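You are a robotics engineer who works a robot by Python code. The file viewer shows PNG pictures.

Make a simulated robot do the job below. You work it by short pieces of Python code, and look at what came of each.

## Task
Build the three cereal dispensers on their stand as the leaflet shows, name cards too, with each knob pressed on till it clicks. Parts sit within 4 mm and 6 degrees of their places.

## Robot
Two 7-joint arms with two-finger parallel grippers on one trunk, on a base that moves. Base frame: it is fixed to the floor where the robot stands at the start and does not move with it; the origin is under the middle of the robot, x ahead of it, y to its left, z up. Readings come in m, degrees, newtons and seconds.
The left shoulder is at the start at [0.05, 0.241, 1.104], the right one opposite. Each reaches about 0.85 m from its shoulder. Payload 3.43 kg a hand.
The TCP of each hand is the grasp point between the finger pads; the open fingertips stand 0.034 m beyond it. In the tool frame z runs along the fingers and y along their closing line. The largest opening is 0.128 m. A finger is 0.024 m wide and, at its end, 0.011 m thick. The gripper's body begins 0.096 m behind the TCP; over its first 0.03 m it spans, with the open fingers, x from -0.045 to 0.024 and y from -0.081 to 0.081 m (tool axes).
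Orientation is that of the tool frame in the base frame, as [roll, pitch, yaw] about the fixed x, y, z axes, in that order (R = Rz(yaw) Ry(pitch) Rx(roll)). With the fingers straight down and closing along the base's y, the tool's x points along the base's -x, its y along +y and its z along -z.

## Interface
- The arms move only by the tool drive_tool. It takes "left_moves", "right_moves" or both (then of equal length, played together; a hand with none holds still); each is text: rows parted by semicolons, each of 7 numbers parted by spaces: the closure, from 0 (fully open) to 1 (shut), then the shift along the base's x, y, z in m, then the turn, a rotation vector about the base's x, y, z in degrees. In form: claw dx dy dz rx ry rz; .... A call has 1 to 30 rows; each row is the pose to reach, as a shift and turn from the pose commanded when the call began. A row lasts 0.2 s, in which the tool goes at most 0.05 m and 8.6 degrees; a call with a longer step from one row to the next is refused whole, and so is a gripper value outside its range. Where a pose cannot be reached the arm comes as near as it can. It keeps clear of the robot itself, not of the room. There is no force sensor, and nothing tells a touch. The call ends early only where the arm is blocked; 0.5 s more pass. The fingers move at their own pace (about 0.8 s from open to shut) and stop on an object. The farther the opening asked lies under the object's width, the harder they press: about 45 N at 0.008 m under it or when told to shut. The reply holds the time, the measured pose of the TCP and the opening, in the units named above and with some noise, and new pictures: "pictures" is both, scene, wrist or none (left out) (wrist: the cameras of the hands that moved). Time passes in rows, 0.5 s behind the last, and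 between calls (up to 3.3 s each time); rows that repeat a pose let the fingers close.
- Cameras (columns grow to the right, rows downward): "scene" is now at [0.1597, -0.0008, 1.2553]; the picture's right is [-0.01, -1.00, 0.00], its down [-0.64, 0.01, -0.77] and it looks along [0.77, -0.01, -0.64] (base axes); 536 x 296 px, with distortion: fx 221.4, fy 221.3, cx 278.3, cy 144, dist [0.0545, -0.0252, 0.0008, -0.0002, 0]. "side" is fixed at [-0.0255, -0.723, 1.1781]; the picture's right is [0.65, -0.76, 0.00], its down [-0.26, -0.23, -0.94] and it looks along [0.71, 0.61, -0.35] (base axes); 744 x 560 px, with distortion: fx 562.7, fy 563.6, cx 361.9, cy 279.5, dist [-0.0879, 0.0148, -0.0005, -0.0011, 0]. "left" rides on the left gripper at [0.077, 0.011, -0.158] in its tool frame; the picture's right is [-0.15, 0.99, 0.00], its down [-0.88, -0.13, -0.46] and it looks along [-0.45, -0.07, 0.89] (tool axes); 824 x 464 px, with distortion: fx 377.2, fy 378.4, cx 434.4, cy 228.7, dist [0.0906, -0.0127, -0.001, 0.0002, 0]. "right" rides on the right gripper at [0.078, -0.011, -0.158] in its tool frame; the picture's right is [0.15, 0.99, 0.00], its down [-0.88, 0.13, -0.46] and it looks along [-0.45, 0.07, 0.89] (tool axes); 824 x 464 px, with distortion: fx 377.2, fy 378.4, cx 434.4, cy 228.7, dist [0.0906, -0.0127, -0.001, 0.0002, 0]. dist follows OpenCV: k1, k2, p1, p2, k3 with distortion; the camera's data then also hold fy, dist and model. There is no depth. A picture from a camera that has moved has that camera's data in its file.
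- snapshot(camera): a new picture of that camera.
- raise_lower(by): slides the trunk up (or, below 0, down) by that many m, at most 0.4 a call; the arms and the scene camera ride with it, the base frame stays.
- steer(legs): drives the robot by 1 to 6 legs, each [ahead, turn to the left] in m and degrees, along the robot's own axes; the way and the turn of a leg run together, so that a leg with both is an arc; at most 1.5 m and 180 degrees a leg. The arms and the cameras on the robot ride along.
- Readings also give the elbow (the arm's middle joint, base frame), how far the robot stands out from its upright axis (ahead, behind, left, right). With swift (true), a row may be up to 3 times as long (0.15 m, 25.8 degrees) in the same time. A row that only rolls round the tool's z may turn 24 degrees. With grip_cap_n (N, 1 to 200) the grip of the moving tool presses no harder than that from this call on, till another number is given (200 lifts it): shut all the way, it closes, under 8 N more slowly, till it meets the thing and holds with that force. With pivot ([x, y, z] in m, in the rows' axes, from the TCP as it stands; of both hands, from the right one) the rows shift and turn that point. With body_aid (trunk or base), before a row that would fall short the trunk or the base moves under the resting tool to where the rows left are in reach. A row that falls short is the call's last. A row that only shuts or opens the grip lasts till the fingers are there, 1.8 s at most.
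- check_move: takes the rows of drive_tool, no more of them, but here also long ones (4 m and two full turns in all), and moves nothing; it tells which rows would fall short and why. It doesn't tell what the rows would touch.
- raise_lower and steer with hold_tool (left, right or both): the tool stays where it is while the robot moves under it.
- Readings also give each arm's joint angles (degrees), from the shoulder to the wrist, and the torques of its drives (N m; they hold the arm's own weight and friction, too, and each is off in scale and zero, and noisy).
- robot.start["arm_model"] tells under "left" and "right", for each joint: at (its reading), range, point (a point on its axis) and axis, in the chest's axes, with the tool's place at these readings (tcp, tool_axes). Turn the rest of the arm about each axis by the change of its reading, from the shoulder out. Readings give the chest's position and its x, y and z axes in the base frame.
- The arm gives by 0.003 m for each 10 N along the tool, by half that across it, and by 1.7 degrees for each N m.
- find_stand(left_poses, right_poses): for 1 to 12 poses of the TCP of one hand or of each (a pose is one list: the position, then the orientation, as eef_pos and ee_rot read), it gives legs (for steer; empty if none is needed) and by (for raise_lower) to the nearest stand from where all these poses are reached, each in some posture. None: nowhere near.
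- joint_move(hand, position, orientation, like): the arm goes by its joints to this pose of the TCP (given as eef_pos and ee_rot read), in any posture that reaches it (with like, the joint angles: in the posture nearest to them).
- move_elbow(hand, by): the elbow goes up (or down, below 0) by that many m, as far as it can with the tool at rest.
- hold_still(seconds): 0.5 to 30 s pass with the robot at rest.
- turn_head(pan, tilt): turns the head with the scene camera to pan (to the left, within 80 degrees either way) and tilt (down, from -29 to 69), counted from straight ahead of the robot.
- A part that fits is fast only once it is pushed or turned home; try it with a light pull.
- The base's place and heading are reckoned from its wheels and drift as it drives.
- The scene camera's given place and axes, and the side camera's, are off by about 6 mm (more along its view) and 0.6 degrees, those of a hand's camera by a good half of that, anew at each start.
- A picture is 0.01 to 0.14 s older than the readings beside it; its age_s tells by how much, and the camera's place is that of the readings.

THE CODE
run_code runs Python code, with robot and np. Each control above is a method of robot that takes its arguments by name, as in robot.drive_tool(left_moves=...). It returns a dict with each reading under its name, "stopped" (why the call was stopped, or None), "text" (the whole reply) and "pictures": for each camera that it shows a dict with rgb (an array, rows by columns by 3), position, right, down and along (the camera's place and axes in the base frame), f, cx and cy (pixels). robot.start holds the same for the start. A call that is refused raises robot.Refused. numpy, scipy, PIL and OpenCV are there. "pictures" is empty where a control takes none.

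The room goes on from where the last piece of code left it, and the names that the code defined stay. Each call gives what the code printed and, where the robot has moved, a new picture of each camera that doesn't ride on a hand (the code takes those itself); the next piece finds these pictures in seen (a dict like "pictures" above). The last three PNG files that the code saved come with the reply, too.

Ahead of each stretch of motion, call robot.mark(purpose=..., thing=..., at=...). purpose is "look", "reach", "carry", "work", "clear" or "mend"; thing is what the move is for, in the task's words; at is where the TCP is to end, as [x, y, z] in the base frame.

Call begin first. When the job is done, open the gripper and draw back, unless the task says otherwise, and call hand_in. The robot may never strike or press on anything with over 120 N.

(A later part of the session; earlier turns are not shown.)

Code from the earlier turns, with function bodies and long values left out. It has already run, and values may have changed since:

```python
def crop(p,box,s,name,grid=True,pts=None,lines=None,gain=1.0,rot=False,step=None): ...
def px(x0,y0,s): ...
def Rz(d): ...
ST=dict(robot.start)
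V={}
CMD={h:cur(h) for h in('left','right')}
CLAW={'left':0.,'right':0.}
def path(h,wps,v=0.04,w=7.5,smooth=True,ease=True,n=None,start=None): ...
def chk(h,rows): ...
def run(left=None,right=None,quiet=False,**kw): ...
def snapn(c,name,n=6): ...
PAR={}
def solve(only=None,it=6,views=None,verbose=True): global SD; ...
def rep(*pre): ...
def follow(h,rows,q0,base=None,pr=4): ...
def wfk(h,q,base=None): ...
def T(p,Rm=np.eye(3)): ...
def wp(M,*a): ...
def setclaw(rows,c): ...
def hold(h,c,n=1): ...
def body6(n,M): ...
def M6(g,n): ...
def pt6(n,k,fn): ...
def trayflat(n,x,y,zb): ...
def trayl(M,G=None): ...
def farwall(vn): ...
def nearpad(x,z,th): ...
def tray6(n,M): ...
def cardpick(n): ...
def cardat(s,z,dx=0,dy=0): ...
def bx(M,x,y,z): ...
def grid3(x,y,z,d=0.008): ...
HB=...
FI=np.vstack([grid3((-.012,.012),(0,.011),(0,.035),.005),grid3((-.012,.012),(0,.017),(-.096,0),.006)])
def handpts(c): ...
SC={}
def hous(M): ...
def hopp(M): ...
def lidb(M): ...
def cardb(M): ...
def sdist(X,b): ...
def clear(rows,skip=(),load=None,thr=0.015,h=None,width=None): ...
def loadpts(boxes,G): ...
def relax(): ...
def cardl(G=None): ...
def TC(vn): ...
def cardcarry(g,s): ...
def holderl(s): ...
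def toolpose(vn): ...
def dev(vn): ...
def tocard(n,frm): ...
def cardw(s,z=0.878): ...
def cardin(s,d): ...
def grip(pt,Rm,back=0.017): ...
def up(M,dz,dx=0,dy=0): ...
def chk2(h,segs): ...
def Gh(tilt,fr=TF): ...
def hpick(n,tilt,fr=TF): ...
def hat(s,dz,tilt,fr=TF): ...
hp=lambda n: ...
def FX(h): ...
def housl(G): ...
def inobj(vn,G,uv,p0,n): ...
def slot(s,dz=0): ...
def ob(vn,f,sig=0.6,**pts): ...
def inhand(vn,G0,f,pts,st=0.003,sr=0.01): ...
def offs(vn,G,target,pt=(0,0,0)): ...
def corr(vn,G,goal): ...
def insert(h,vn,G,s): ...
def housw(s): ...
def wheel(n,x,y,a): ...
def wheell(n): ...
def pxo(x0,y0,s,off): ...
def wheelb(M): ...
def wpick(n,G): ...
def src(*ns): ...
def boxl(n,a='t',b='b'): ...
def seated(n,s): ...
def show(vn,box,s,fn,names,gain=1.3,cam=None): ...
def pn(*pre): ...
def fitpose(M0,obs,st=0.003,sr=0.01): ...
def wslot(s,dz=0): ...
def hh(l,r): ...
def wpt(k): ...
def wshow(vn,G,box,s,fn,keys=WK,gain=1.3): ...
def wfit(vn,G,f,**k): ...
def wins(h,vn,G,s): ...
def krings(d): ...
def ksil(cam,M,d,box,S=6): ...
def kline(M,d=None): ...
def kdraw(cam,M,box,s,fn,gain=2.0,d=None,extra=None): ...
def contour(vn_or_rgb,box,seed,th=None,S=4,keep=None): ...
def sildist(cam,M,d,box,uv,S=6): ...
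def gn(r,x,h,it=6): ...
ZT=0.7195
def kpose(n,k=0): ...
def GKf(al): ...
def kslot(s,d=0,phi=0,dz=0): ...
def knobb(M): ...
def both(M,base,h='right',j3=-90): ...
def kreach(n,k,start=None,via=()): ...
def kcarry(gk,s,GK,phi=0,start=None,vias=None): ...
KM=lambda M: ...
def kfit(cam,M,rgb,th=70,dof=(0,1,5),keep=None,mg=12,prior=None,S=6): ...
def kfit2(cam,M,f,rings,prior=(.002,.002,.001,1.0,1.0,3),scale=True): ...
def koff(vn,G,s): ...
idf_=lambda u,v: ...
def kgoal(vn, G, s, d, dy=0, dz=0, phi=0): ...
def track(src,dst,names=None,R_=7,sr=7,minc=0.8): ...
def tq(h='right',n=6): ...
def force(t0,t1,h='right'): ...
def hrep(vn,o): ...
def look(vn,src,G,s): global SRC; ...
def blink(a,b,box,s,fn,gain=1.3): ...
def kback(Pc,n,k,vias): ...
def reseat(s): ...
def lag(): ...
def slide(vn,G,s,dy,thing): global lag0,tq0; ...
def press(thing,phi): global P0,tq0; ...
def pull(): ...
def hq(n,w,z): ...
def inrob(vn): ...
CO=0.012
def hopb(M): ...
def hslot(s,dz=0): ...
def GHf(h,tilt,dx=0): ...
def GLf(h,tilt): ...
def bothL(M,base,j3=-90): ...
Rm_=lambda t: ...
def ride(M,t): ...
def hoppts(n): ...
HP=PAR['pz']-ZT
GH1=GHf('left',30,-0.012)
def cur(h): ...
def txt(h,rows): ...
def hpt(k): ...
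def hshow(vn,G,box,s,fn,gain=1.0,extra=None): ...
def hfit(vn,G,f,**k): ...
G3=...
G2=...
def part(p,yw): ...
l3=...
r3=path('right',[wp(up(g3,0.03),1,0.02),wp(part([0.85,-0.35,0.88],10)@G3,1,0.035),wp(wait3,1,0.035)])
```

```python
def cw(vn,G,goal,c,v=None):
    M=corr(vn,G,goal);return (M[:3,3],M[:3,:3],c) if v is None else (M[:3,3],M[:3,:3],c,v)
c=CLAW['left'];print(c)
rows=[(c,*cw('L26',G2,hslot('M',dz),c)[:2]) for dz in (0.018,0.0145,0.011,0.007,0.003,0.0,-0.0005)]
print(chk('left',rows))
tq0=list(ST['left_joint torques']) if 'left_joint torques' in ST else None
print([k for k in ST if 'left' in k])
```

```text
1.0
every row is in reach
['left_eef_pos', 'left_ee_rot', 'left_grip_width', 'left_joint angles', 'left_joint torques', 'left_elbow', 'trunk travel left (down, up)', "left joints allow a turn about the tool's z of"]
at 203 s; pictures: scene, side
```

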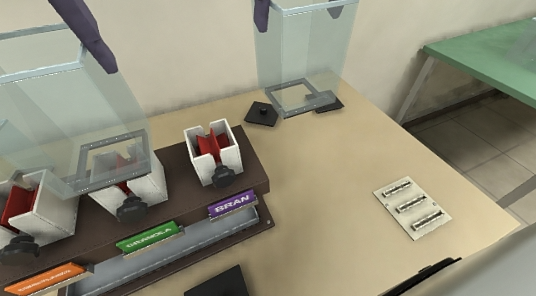

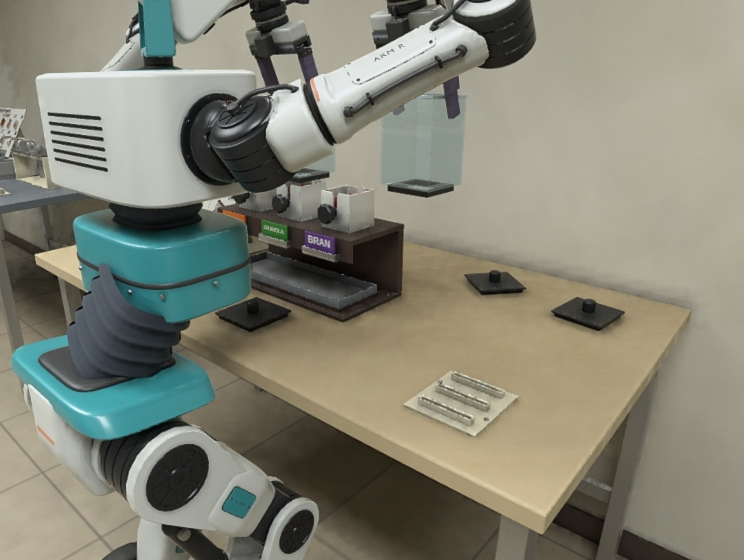

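```python
robot.mark(purpose='carry',thing='hopper onto the middle housing',at=[float(x) for x in rows[-1][1]])
run(left=rows)
print(force(tq0,ST['left_joint torques'],'left'))
snapn('left','L27',6);ob('L27',idf_)
show('L27',(360,130,500,260),7,'a.png',['HM_FLt','HM_FRt','HM_BLt','HM_BRt'],1.0)
hshow('L27',G2,(280,60,570,340),3.4,'b.png',1.0)
snapn('scene','S24',5);ob('S24',idf_);crop(V['S24'],(30,90,230,260),5,'c.png',grid=False)
```

```text
left at [0.7963 0.1639 1.1099] err mm [0.5 0.2 1. ] deg [ 0.1 -0.1  0.4] w 0.1058 q [121.4, 29.8, -81.9, 104.6, -78.3, 100.2, 76.1] t 204.8
[-2.   0.2 -1.9]
a.png HM_FLt=(324,825) HM_FRt=(905,750) HM_BLt=(239,241) HM_BRt=(833,155)
b.png FL=(200,923) FR=(925,835) BL=(73,188) BR=(841,68) FLc=(406,665) FRc=(726,623) BLc=(357,342) BRc=(685,293)
at 205 s; pictures: scene, side, b.png, S24.png, c.png
```

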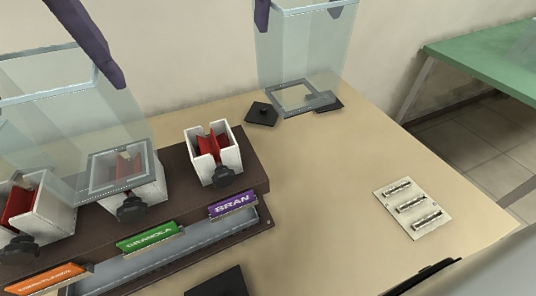

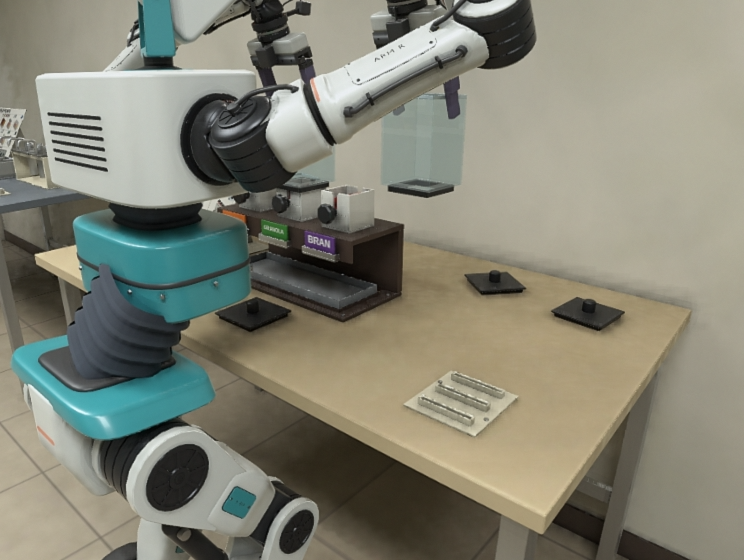

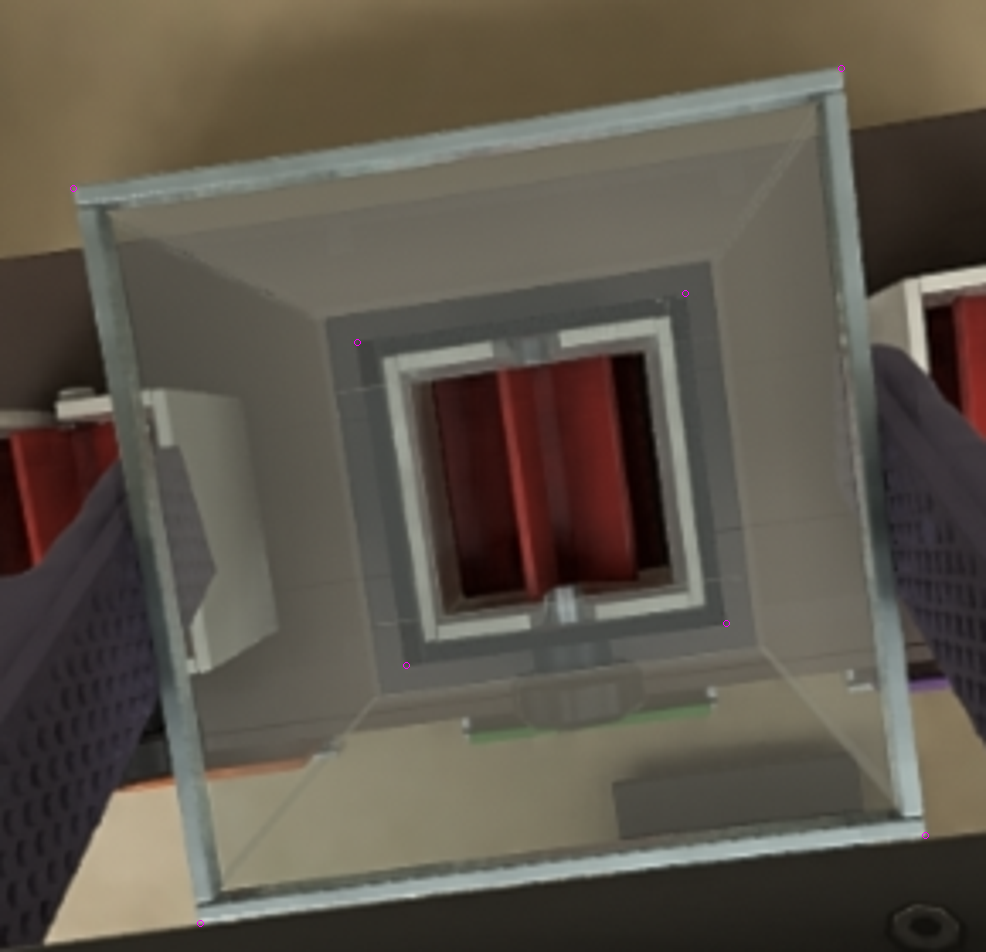

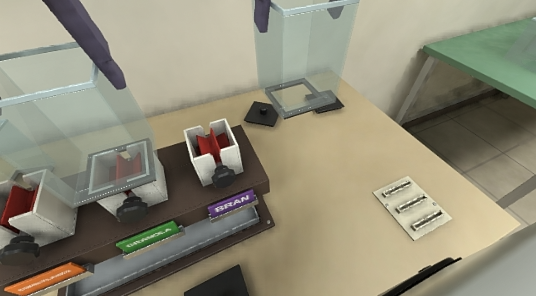

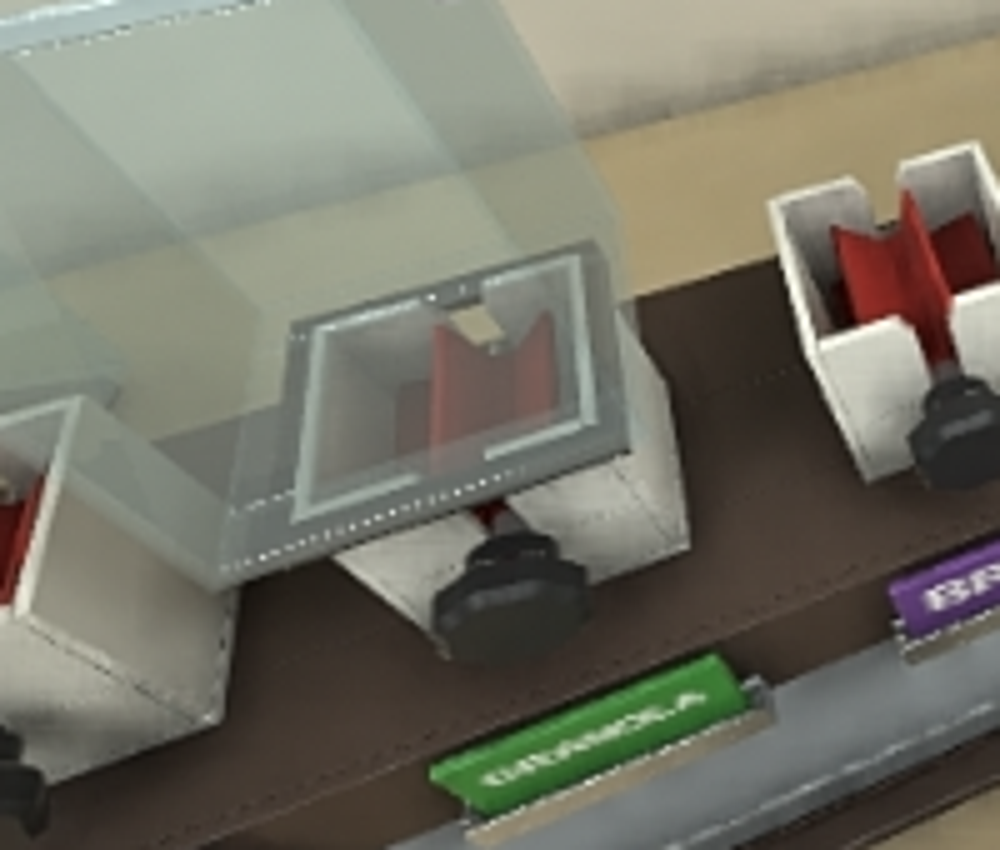

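```python
show('L27',(360,130,500,260),7,'a.png',['HM_FLt','HM_FRt','HM_BLt','HM_BRt'],1.0)
show('L27',(0,0,824,464),1.8,'b.png',pn('HL_','HR_','st_top'),1.0)
snapn('side','D16',5);crop(V['D16'],(250,150,400,240),7,'c.png',grid=False,gain=1.2)
```

```text
a.png HM_FLt=(324,825) HM_FRt=(905,750) HM_BLt=(239,241) HM_BRt=(833,155)
b.png st_topFL=(484,522) st_topBL=(432,254) st_topFR=(1174,435) st_topBR=(1153,141) HL_FLt=(471,480) HL_FLb=(532,455) HL_FRt=(617,461) HL_FRb=(653,439) HL_BLt=(442,332) HL_BLb=(510,334) HL_BRt=(592,312) HL_BRb=(633,317) HR_FLt=(1002,411) HR_FLb=(968,398) HR_FRt=(1167,390) HR_FRb=(1100,381) HR_BLt=(986,255) HR_BLb=(954,271) HR_BRt=(1155,228) HR_BRb=(1089,250) HL_seamL=(516,464) HL_seamR=(631,449) HR_seamL=(989,402) HR_seamR=(1118,385) HL_mFL=(527,473) HL_mBL=(500,324) HL_mFR=(561,468) HL_mBR=(535,320) HR_mFL=(1063,403) HR_mBL=(1049,245) HR_mFR=(1102,398) HR_mBR=(1089,239)
at 205 s; pictures: b.png, D16.png, c.png
```

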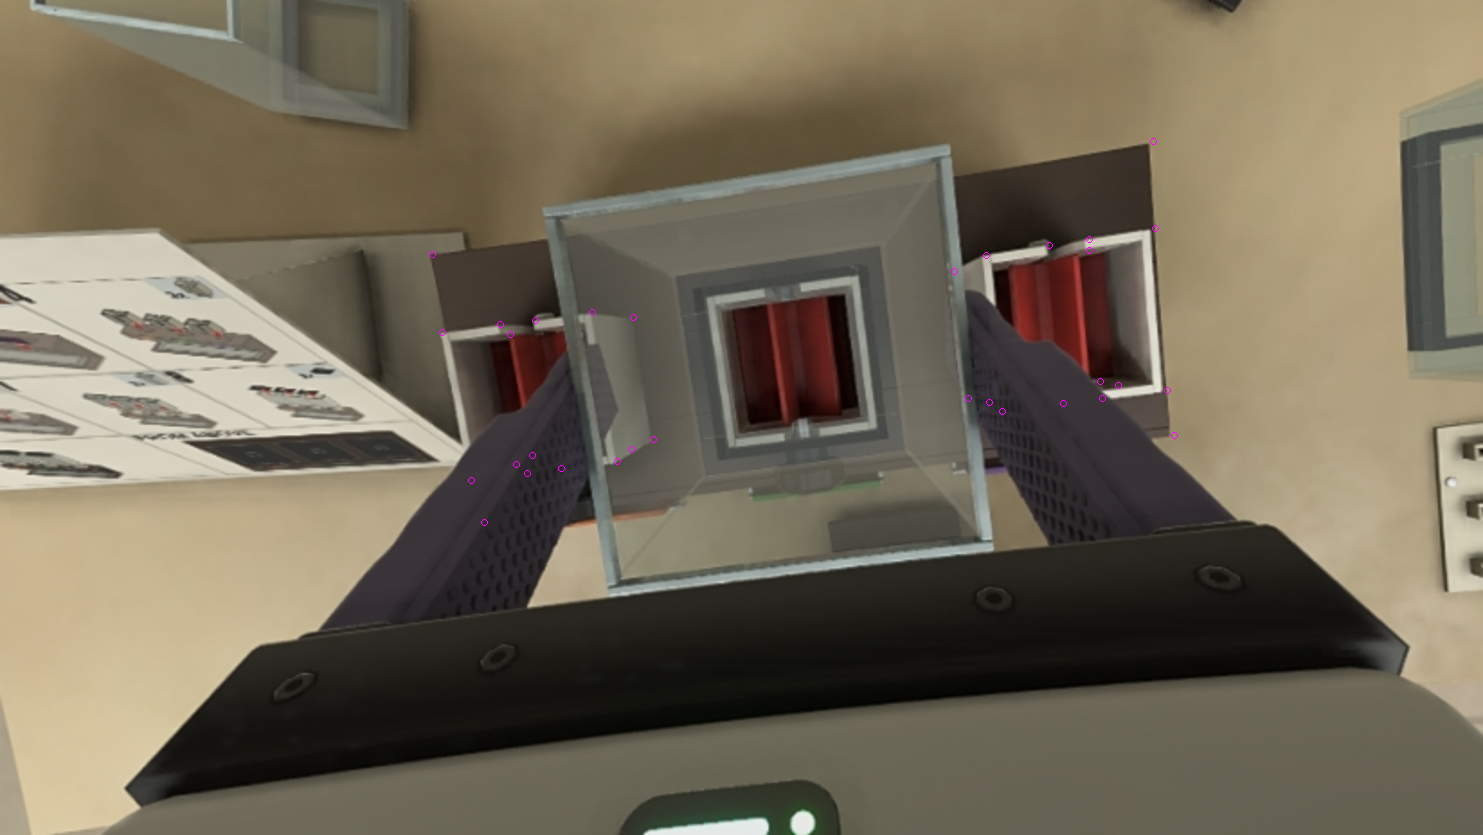

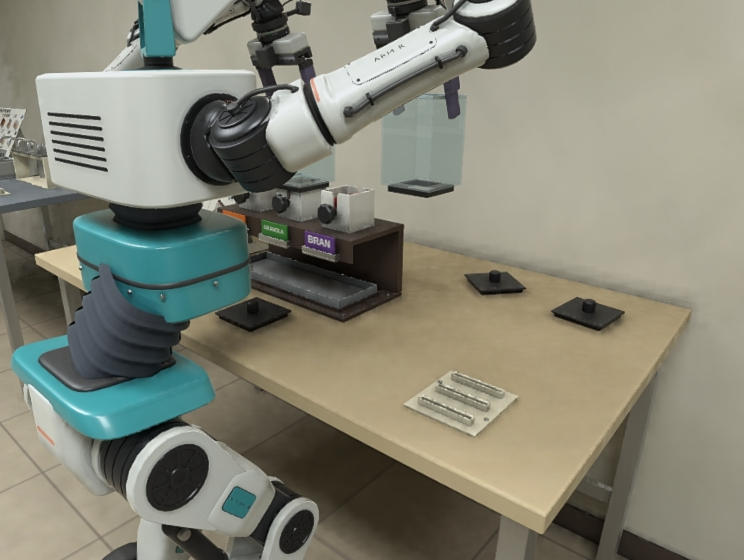

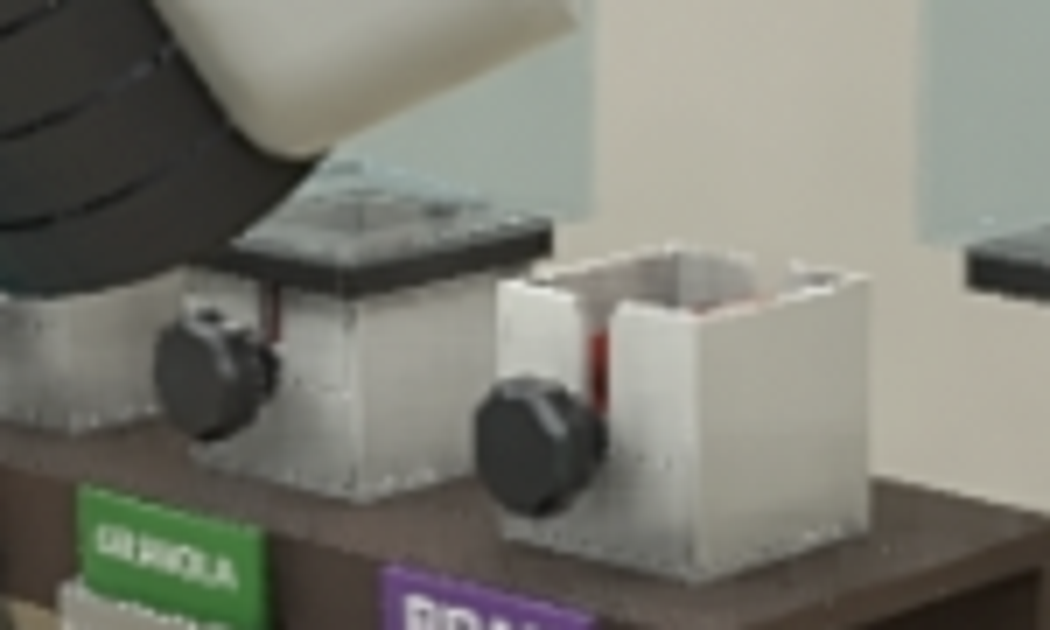

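```python
f=px(280,60,3.4)
ob('L27',f,0.5,HM_BLt=(384,358),HM_BRt=(668,314),HM_FRt=(703,606),HM_FLt=(424,643))
ob('L27',px(0,0,1.8),0.8,st_topBL=(430,256),st_topBR=(1149,144),st_topFR=(1170,436),HL_BLt=(442,333),HL_BRt=(591,313),HR_BRt=(1150,230),HR_FRt=(1164,391),HR_BLt=(984,257))
solve(only=['L27'],views=['L27']);rep('L27');dev('L27')
G2b=hfit('L27',G2,f,FL=(197,920),BL=(75,190),BR=(843,68),FR=(924,833))
offs('L27',G2b,hslot('M'))
snapn('right','R61',6);ob('R61',idf_)
hshow('R61',G3,(280,40,590,340),3.2,'a.png',1.0)
show('L27',(0,0,260,100),6,'b.png',pn('hop1'),1.0)
```

```text
L27 rms 0.79 []
L27 .t0=0.26(0.55) .r0=-0.06(0.08) .t1=-1.23(0.54) .r1=-0.02(0.09) .t2=0.77(0.48) .r2=-0.00(0.06)
true - commanded mm [-1.  -0.6  0.6] deg [ 0.05 -0.11  0.29]
in hand: shift mm [ 0.  -0.2 -0.3] deg [-0.08  0.05 -0.12] max px 0.8
L27 part point in target frame mm [-0.5  0.4  0.3] deg [0.   0.21 0.06]
a.png FL=(53,884) FR=(794,967) BL=(127,89) BR=(927,216) FLc=(277,644) FRc=(593,684) BLc=(315,317) BRc=(641,365)
b.png hop1_FL=(97,31) hop1_FR=(776,130) hop1_FLc=(935,331) hop1_FLf=(891,370) hop1_FRc=(1312,382) hop1_FRf=(1354,433)
at 205 s; pictures: R61.png, a.png, b.png
```

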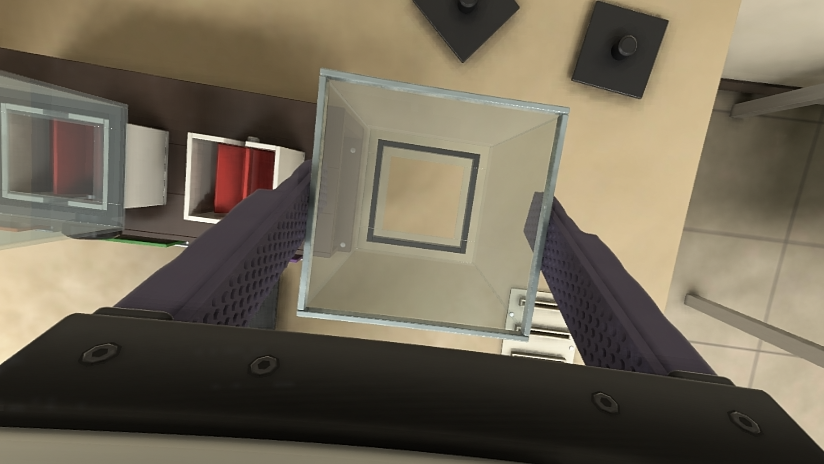

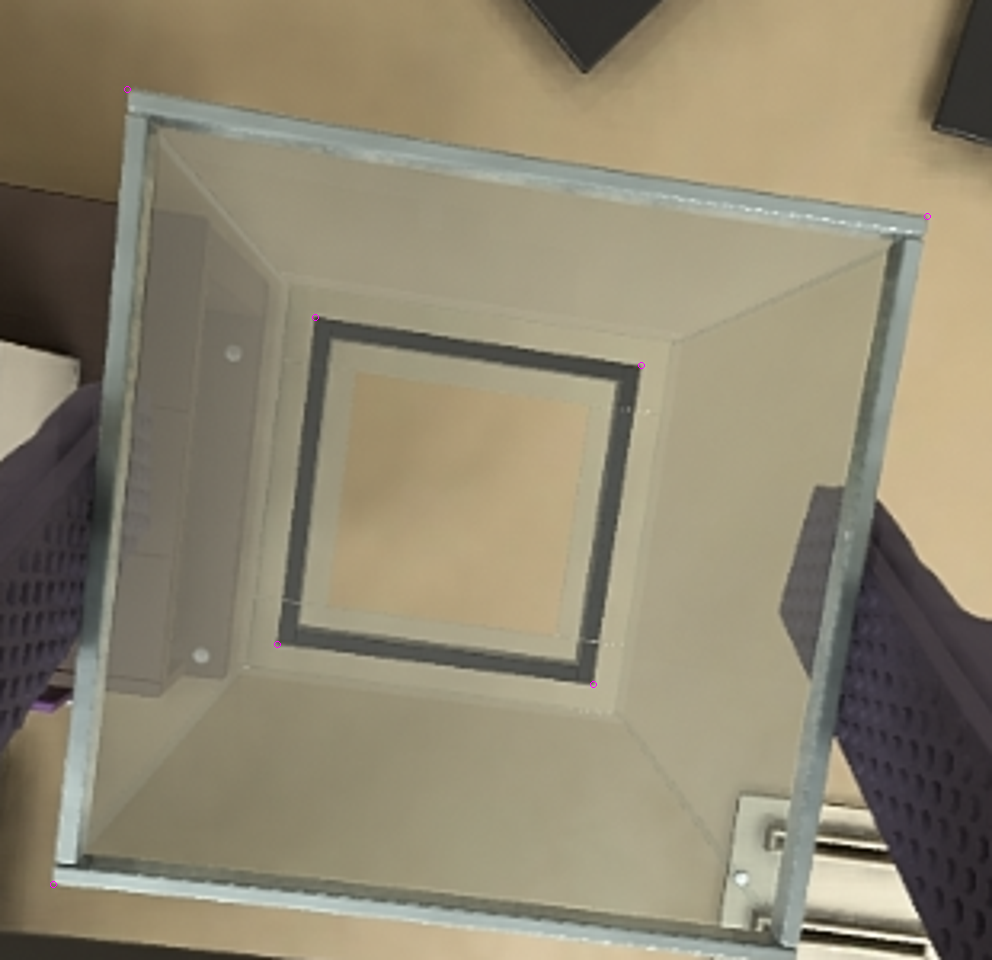

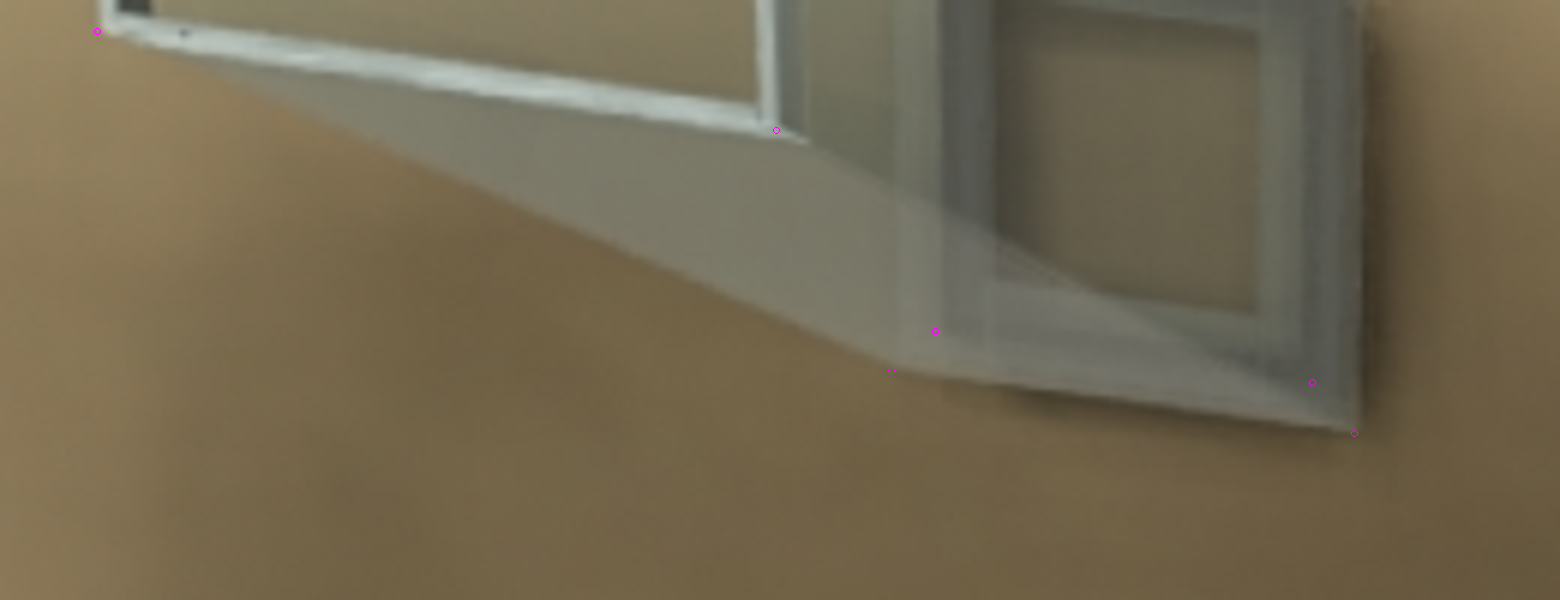

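```python
SC['hop2']=hopb(hslot('M'));SC.pop('hop3')
for b in SC['leaflet']: print(b[0].round(3),b[1])
Mh1=part([PAR['hop1.x'],PAR['hop1.y'],ZT],np.degrees(PAR['hop1.a']));print(Mh1.round(4))
print(GH1.round(4));print((Mh1@GH1).round(4))
print(HB.min(0),HB.max(0),FI.min(0),FI.max(0))
```

```text
[[ 0.838  0.052  0.544  0.842]
 [-0.044  0.999 -0.029  0.649]
 [-0.545  0.     0.839  0.856]
 [ 0.     0.     0.     1.   ]] [0.005  0.2165 0.1575]
[[ 0.999  0.052  0.     0.853]
 [-0.052  0.999  0.     0.649]
 [ 0.     0.     1.     0.738]
 [ 0.     0.     0.     1.   ]] [0.1    0.215  0.0175]
[[ 0.9703  0.242   0.      1.0793]
 [-0.242   0.9703  0.      0.4883]
 [ 0.      0.      1.      0.7195]
 [ 0.      0.      0.      1.    ]]
[[ 0.866   0.      0.5    -0.0209]
 [ 0.     -1.      0.     -0.0001]
 [ 0.5     0.     -0.866   0.1658]
 [ 0.      0.      0.      1.    ]]
[[ 0.8403 -0.242   0.4851  1.059 ]
 [-0.2096 -0.9703 -0.121   0.4933]
 [ 0.5     0.     -0.866   0.8853]
 [ 0.      0.      0.      1.    ]]
[-0.046 -0.067 -0.28 ] [ 0.105  0.067 -0.096] [-0.012  0.    -0.096] [0.012 0.017 0.035]
at 205 s; pictures: none, as the robot has not moved
```

```python
qL=ST['left_joint angles'];M0=T(*CMD['left'])
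for tilt,dx in [(30,-0.012),(26,-0.012),(22,-0.012),(22,-0.025),(26,-0.025),(18,-0.025)]:
    G=GHf('left',tilt,dx);Mg=Mh1@G
    a=path('left',[wp(up(M0,0.05),0.03),wp(T([0.93,0.36,1.13],Mg[:3,:3]),0.0),wp(up(Mg,0.13,-0.01),0.0),wp(up(Mg,0.05),0.0),wp(Mg,0.0)],start=(0.03,*CMD['left']))
    print(tilt,dx,chk('left',a));clear(a,skip=('hop2','hop1'),thr=0.05)
    q,wm=follow('left',a,qL,pr=0);P=wfk('left',q)[2];print(q.round(),wm,'wrist',P[5].round(3),'elbow',P[3].round(3),'d',np.linalg.norm(P[5]-P[1]).round(3))
```

```text
30 -0.012 every row is in reach
clear: body-leaflet 20.9@17.0
[ 88.  43. -86.  45. -85.  61. -15.] 16.096399187196482 wrist [0.945 0.522 1.09 ] elbow [0.644 0.507 1.088] d 0.579
26 -0.012 every row is in reach
clear: body-leaflet 31.0@17.0
[ 89.  38. -87.  37. -84.  66. -18.] 16.09597549980912 wrist [0.96  0.518 1.098] elbow [0.661 0.486 1.094] d 0.591
22 -0.012 every row is in reach
clear: body-leaflet 42.1@17.0
[ 90.  31. -88.  24. -84.  71. -23.] 9.114724894541972 wrist [0.975 0.514 1.105] elbow [0.681 0.454 1.099] d 0.605
22 -0.025 every row is in reach
clear: body-leaflet 30.2@17.0
[ 91.  37. -89.  35. -84.  70. -18.] 16.111956838430956 wrist [0.963 0.517 1.105] elbow [0.664 0.481 1.099] d 0.594
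26 -0.025 every row is in reach
clear: body-leaflet 19.4@17.0
[ 89.  43. -88.  44. -85.  66. -15.] 16.112371784877972 wrist [0.947 0.521 1.098] elbow [0.647 0.504 1.094] d 0.581
18 -0.025 every row is in reach
clear: body-leaflet 40.7@17.0
[ 91.  29. -88.  20. -84.  75. -25.] 5.498072659621346 wrist [0.979 0.513 1.111] elbow [0.687 0.442 1.103] d 0.608
at 205 s; pictures: scene, side
```

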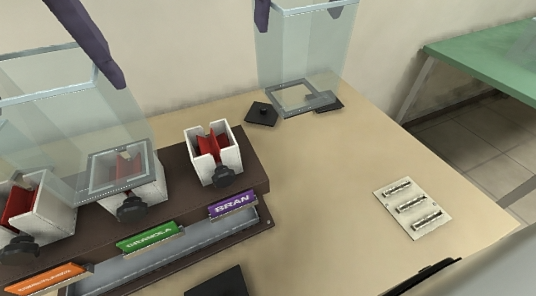

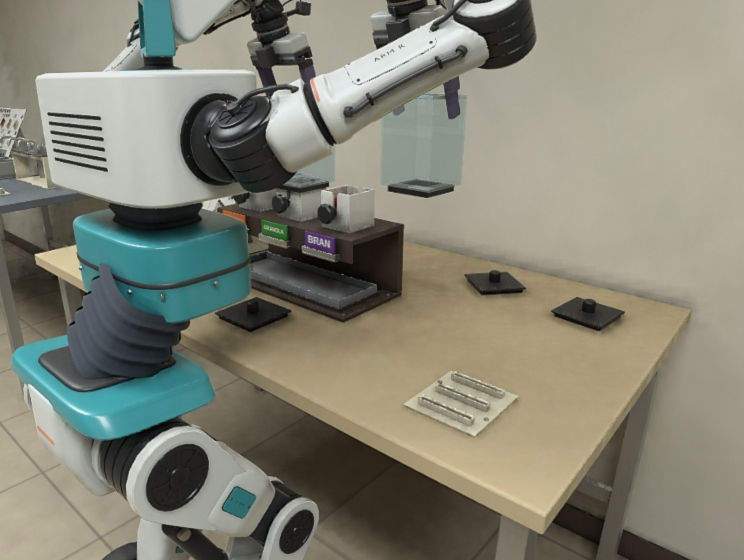

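```python
GH1=GHf('left',27,-0.011);Mg=Mh1@GH1
a0=hold('left',0.03,1)
a=path('left',[wp(up(M0,0.055),0.03),wp(T([0.90,0.33,1.165],Mg[:3,:3]@Rz(-6)),0.0),wp(up(Mg,0.16,-0.022,-0.015),0.0),wp(up(Mg,0.055),0.0),wp(Mg,0.0,0.03)],start=(0.03,*CMD['left']))
Lr=a0+a
print(chk('left',Lr));clear(a,thr=0.04);print(len(Lr))
for r_ in a: print(r_[1].round(3),end=' ')
q,wm=follow('left',a,qL,pr=3)
Mr=hslot('R',0.021)@G3
b=path('right',[wp(Mr,1.0,0.03)])
Rr=hold('right',1.0,6)+b
print(chk('right',Rr),len(Rr));clear(b,load=loadpts(hopb(np.eye(4)),G3),width=0.106,thr=0.03);hh(Lr,Rr)
```

```text
every row is in reach
clear: fing-hop2 8.2@0.0, fing-hop1 11.1@17.5, body-leaflet 29.2@18.0
20
[0.796 0.164 1.136] [0.796 0.164 1.164] [0.803 0.177 1.164] [0.821 0.207 1.165] [0.845 0.247 1.165] [0.871 0.288 1.165] [0.895 0.324 1.165] [0.917 0.352 1.162] [0.942 0.38  1.151] [0.968 0.409 1.134] [0.992 0.435 1.112] [1.014 0.456 1.087] [1.032 0.472 1.06 ] [1.044 0.481 1.033] [1.053 0.488 0.996] [1.06  0.492 0.957] [1.061 0.493 0.925] [1.061 0.493 0.897] [1.061 0.493 0.886] 0 [0.796 0.164 1.136] [127.  29. -85. 100. -74.  99.  73.] e 0.000 [0.27 0.37 0.17]
3 [0.821 0.207 1.165] [133.  35. -91.  96. -72.  95.  59.] e 0.000 [0.25 0.4  0.18]
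6 [0.895 0.324 1.165] [128.  46. -93.  85. -77.  92.  32.] e 0.000 [0.23 0.45 0.14]
9 [0.968 0.409 1.134] [121.  45. -94.  66. -81.  88.  10.] e 0.000 [0.25 0.45 0.12]
12 [1.032 0.472 1.06 ] [109.  40. -92.  44. -82.  81. -10.] e 0.000 [0.29 0.43 0.08]
15 [1.06  0.492 0.957] [ 97.  38. -89.  36. -83.  72. -17.] e 0.000 [0.3  0.42 0.03]
18 [1.061 0.493 0.886] [ 89.  39. -87.  39. -85.  65. -17.] e 0.000 [ 0.3   0.42 -0.  ]
every row is in reach 13
clear: load-H3 8.8@6.0, load-W3 19.1@6.0, fing-hop2 17.3@6.0, load-knob2 28.7@6.0, load-hop2 29.2@6.0
hand-hand min mm 157 at row 1
at 205 s; pictures: scene, side
```

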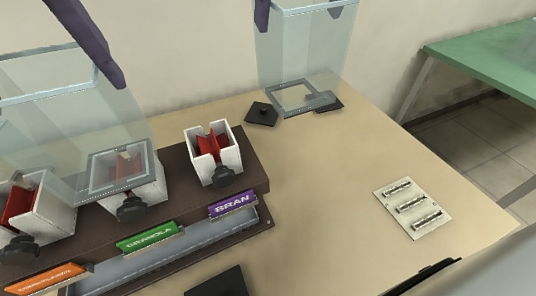

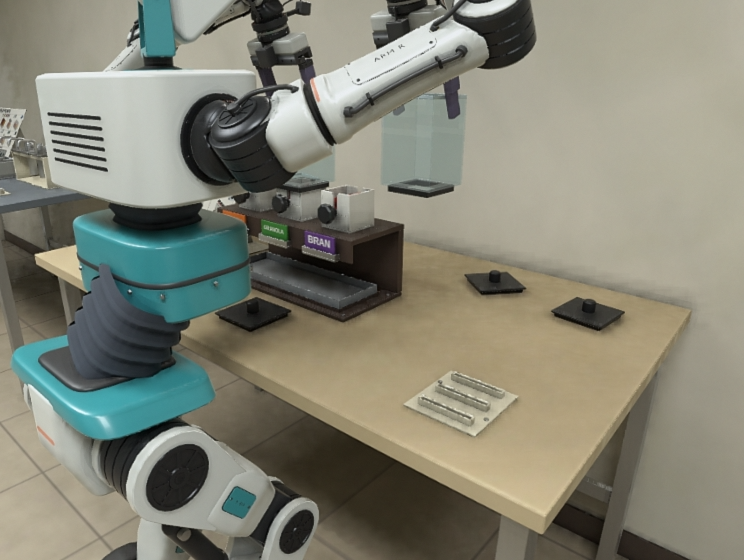

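```python
robot.mark(purpose='clear',thing='middle hopper',at=[float(x) for x in a[1][1]])
ok=run(left=hold('left',0.03,2)+a[:2])
if ok:
    robot.mark(purpose='reach',thing='last hopper (the right hand brings its hopper over the right housing)',at=[float(x) for x in a[-1][1]])
    run(left=a[2:],right=hold('right',1.0,3)+b)
snapn('left','L28',6);ob('L28',idf_);snapn('right','R62',6);ob('R62',idf_)
show('L28',(230,20,620,380),2.6,'a.png',pn('hop1'),1.0)
show('R62',(350,120,495,260),7,'b.png',['HR_FLt','HR_FRt','HR_BLt','HR_BRt'],1.0)
show('R62',(0,0,824,464),1.8,'c.png',[n for n in pn('HM_','HL_','st_top','lid2','lid3') if n[-1]!='b' and 'seam' not in n],1.0)
```

```text
left at [0.7937 0.1639 1.1641] err mm [-2.1  0.2  0.2] deg [ 0.  -0.2 -0.2] w 0.1241 q [128.6, 27.7, -83.0, 96.5, -72.8, 102.5, 70.8] t 206.5
left at [1.059  0.4924 0.8858] err mm [-1.8 -0.5  0.1] deg [-0.1 -0.1 -0. ] w 0.1277 q [88.0, 40.9, -85.1, 40.6, -86.3, 65.0, -16.4] t 210.4
right at [0.7958 0.0282 1.1293] err mm [ 0.8 -0.3 -0.6] deg [-0.   0.2  0.1] w 0.106 q [126.5, 19.0, -85.6, 94.3, -73.3, 98.6, 77.6] t 210.4
a.png hop1_FL=(255,733) hop1_FR=(828,662) hop1_BL=(176,162) hop1_BR=(754,70) hop1_FLc=(434,610) hop1_FLf=(409,642) hop1_FRc=(683,578) hop1_FRf=(716,603) hop1_BLc=(401,362) hop1_BLf=(369,337) hop1_BRc=(650,325) hop1_BRf=(676,291)
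b.png HR_FLt=(184,785) HR_FRt=(754,859) HR_BLt=(253,199) HR_BRt=(840,285)
c.png st_topFL=(128,394) st_topBL=(127,82) st_topFR=(861,482) st_topBR=(903,214) lid3_FL=(1249,151) lid3_FR=(1379,184) lid3_BL=(1304,5) lid3_BR=(1438,40) lid3k=(1368,87) lid2k=(1070,5) HL_FLt=(70,340) HL_FRt=(260,364) HL_BLt=(68,166) HL_BRt=(264,198) HM_FLt=(395,381) HM_FRt=(557,402) HM_BLt=(404,221) HM_BRt=(571,248) lid2_FL=(962,11) lid2_FR=(1046,122) lid2_BR=(1157,20) lid2kk=(1073,2) HL_mFL=(144,350) HL_mBL=(145,179) HL_mFR=(189,355) HL_mBR=(191,186) HM_mFL=(459,389) HM_mBL=(470,232) HM_mFR=(497,394) HM_mBR=(509,238)
at 210 s; pictures: scene, side, a.png, b.png, c.png
```

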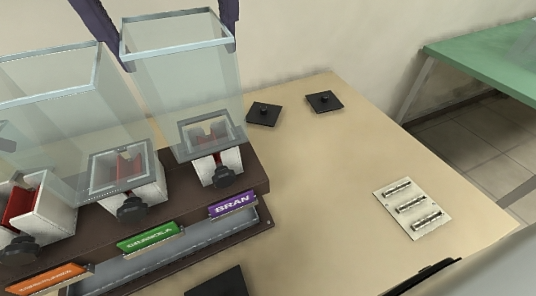

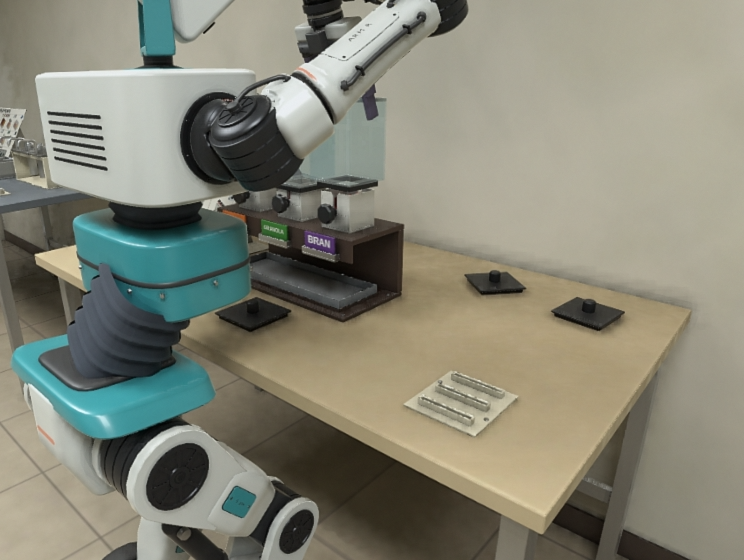

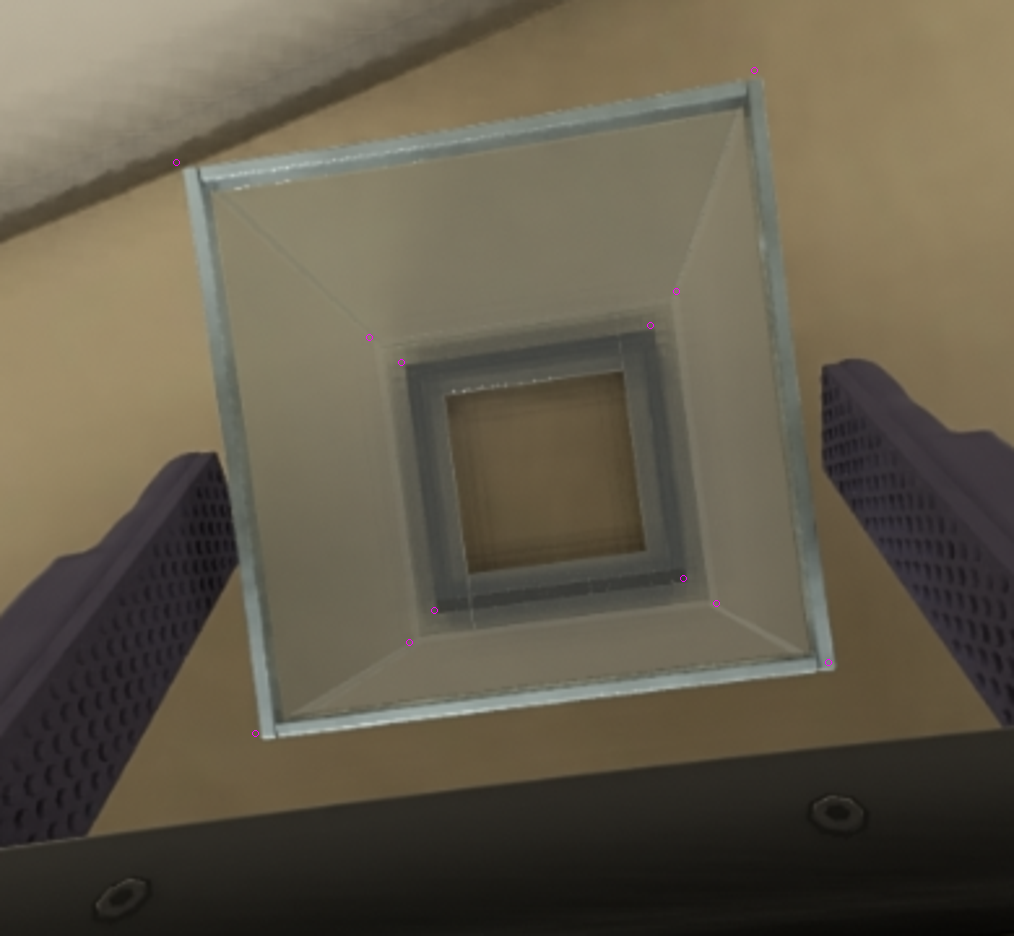

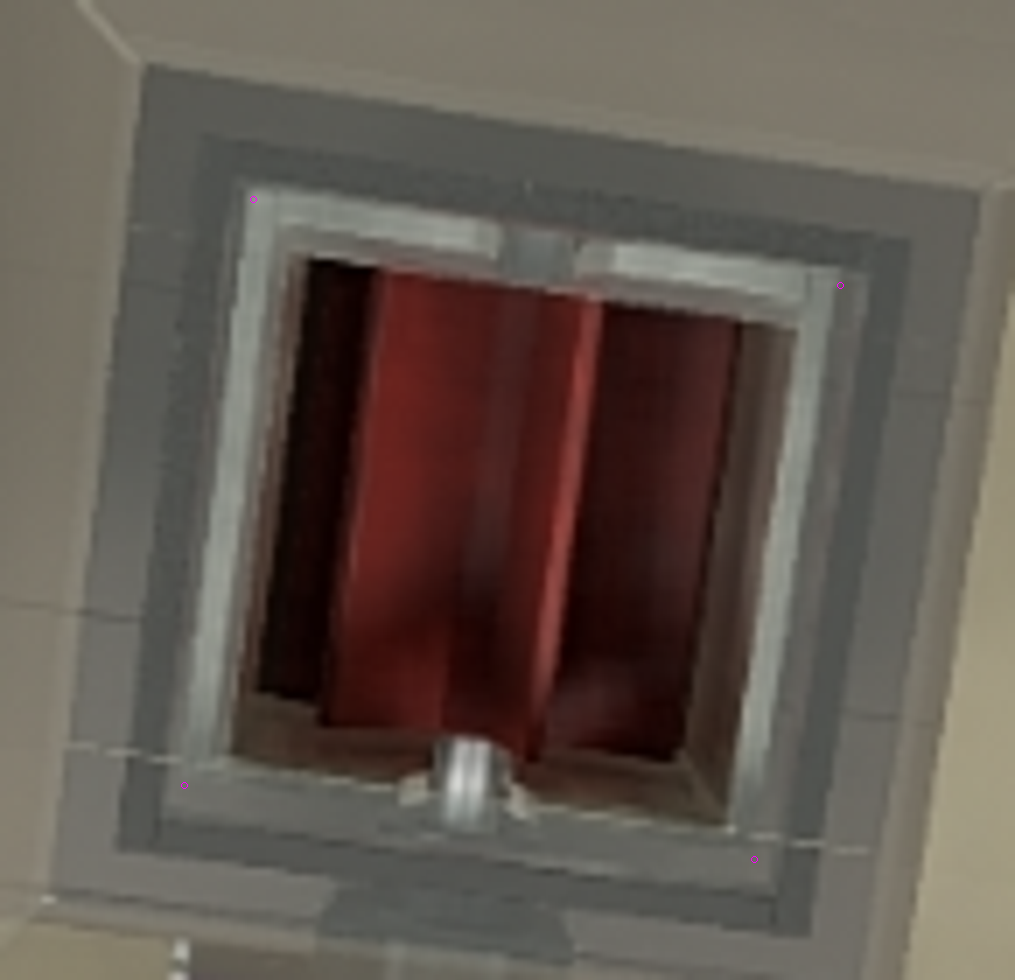

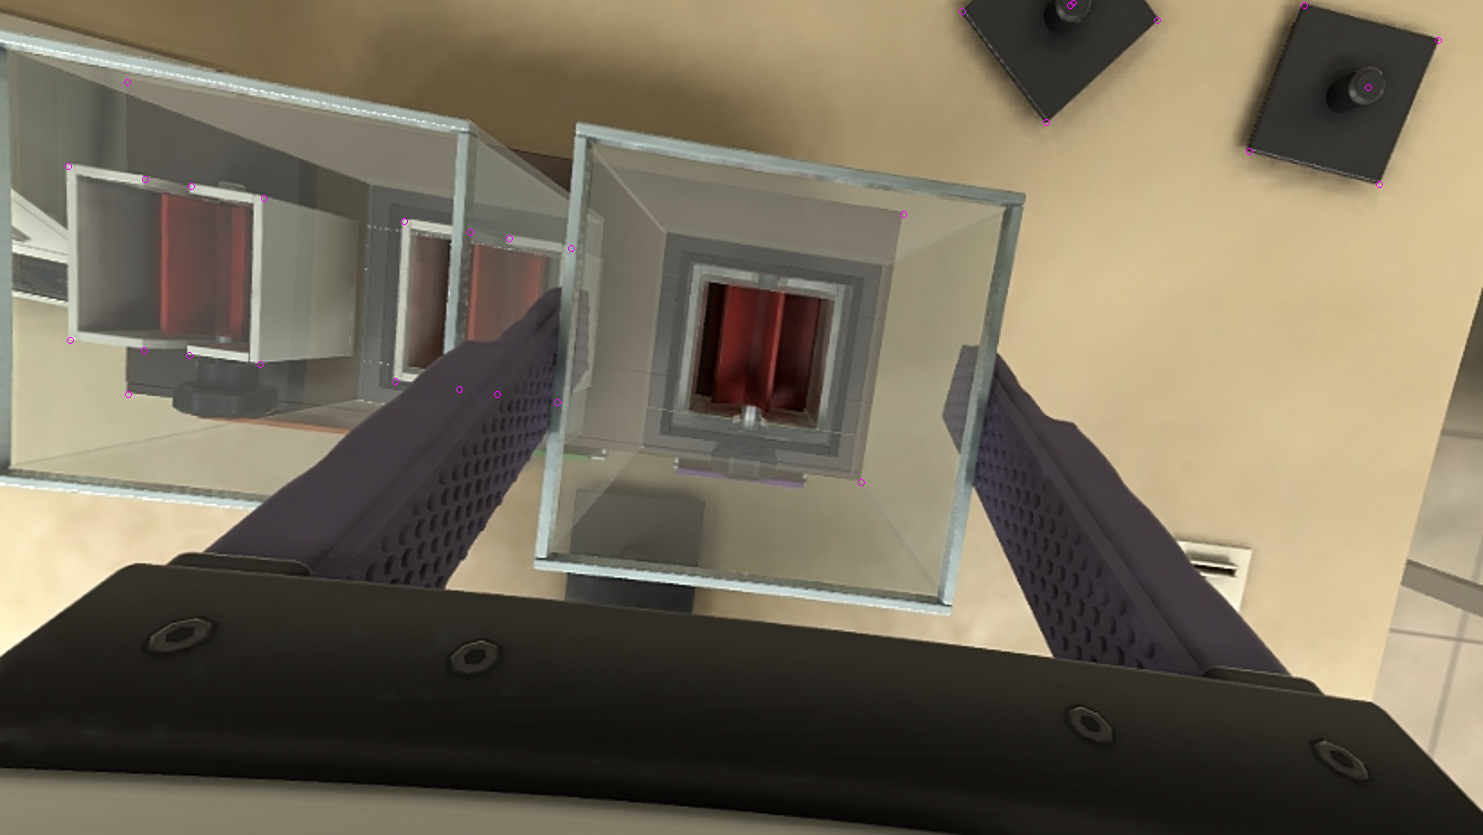

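```python
ob('R62',px(350,120,7),0.4,HR_BLt=(246,189),HR_BRt=(834,275),HR_FLt=(181,777,2),HR_FRt=(751,851,2))
ob('R62',px(0,0,1.8),0.8,HL_BLt=(67,164),HL_FLt=(69,340),HL_FRt=(259,363),HM_BLt=(402,220),HM_FLt=(394,379),st_topBR=(902,212),st_topFR=(860,481),lid3_FL=(1248,151),lid3_FR=(1379,183),lid3_BR=(1438,39),lid2_FR=(1046,122),lid2_BR=(1157,19))
solve(only=['R62'],views=['R62']);rep('R62');dev('R62');offs('R62',G3,hslot('R'))
hshow('R62',G3,(350,120,495,260),7,'b.png',1.0)
G3b=hfit('R62',G3,px(0,0,1.8),FL=(535,568),FR=(951,613),BL=(577,122),BR=(1026,194))
offs('R62',G3b,hslot('R'))
GH1m=hfit('L28',GH1,px(230,20,2.6),FL=(263,740),FR=(834,668),BL=(183,169),BR=(763,79),FLc=(437,614),FRc=(687,581),BLc=(405,366),BRc=(654,330))
print(GH1m.round(4));print(GH1.round(4))
```

```text
R62 rms 0.40 []
R62 .t0=-0.91(0.51) .r0=0.02(0.05) .t1=-0.97(0.41) .r1=0.01(0.07) .t2=0.22(0.33) .r2=-0.03(0.05)
true - commanded mm [-0.4 -1.2  0.4] deg [0.11 0.33 0.02]
R62 part point in target frame mm [-1.3 -0.8 21.4] deg [0.11 0.33 0.02]
b.png FL=(-374,1375) FR=(1248,1555) BL=(-211,-363) BR=(1539,-86) FLc=(118,850) FRc=(808,937) BLc=(199,134) BRc=(913,239)
in hand: shift mm [ 0.6  0.6 -0.6] deg [ 0.28 -0.11 -0.03] max px 0.35
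R62 part point in target frame mm [-0.7 -0.2 20.7] deg [ 0.4   0.22 -0.01]
in hand: shift mm [1.  0.1 1.4] deg [ 0.16  0.2  -0.06] max px 0.55
[[ 0.8894  0.0011  0.4571 -0.0206]
 [ 0.0022 -1.     -0.0019  0.0003]
 [ 0.4571  0.0027 -0.8894  0.1647]
 [ 0.      0.      0.      1.    ]]
[[ 0.891   0.      0.454  -0.0191]
 [ 0.     -1.      0.     -0.0001]
 [ 0.454   0.     -0.891   0.1662]
 [ 0.      0.      0.      1.    ]]
at 210 s; pictures: b.png
```

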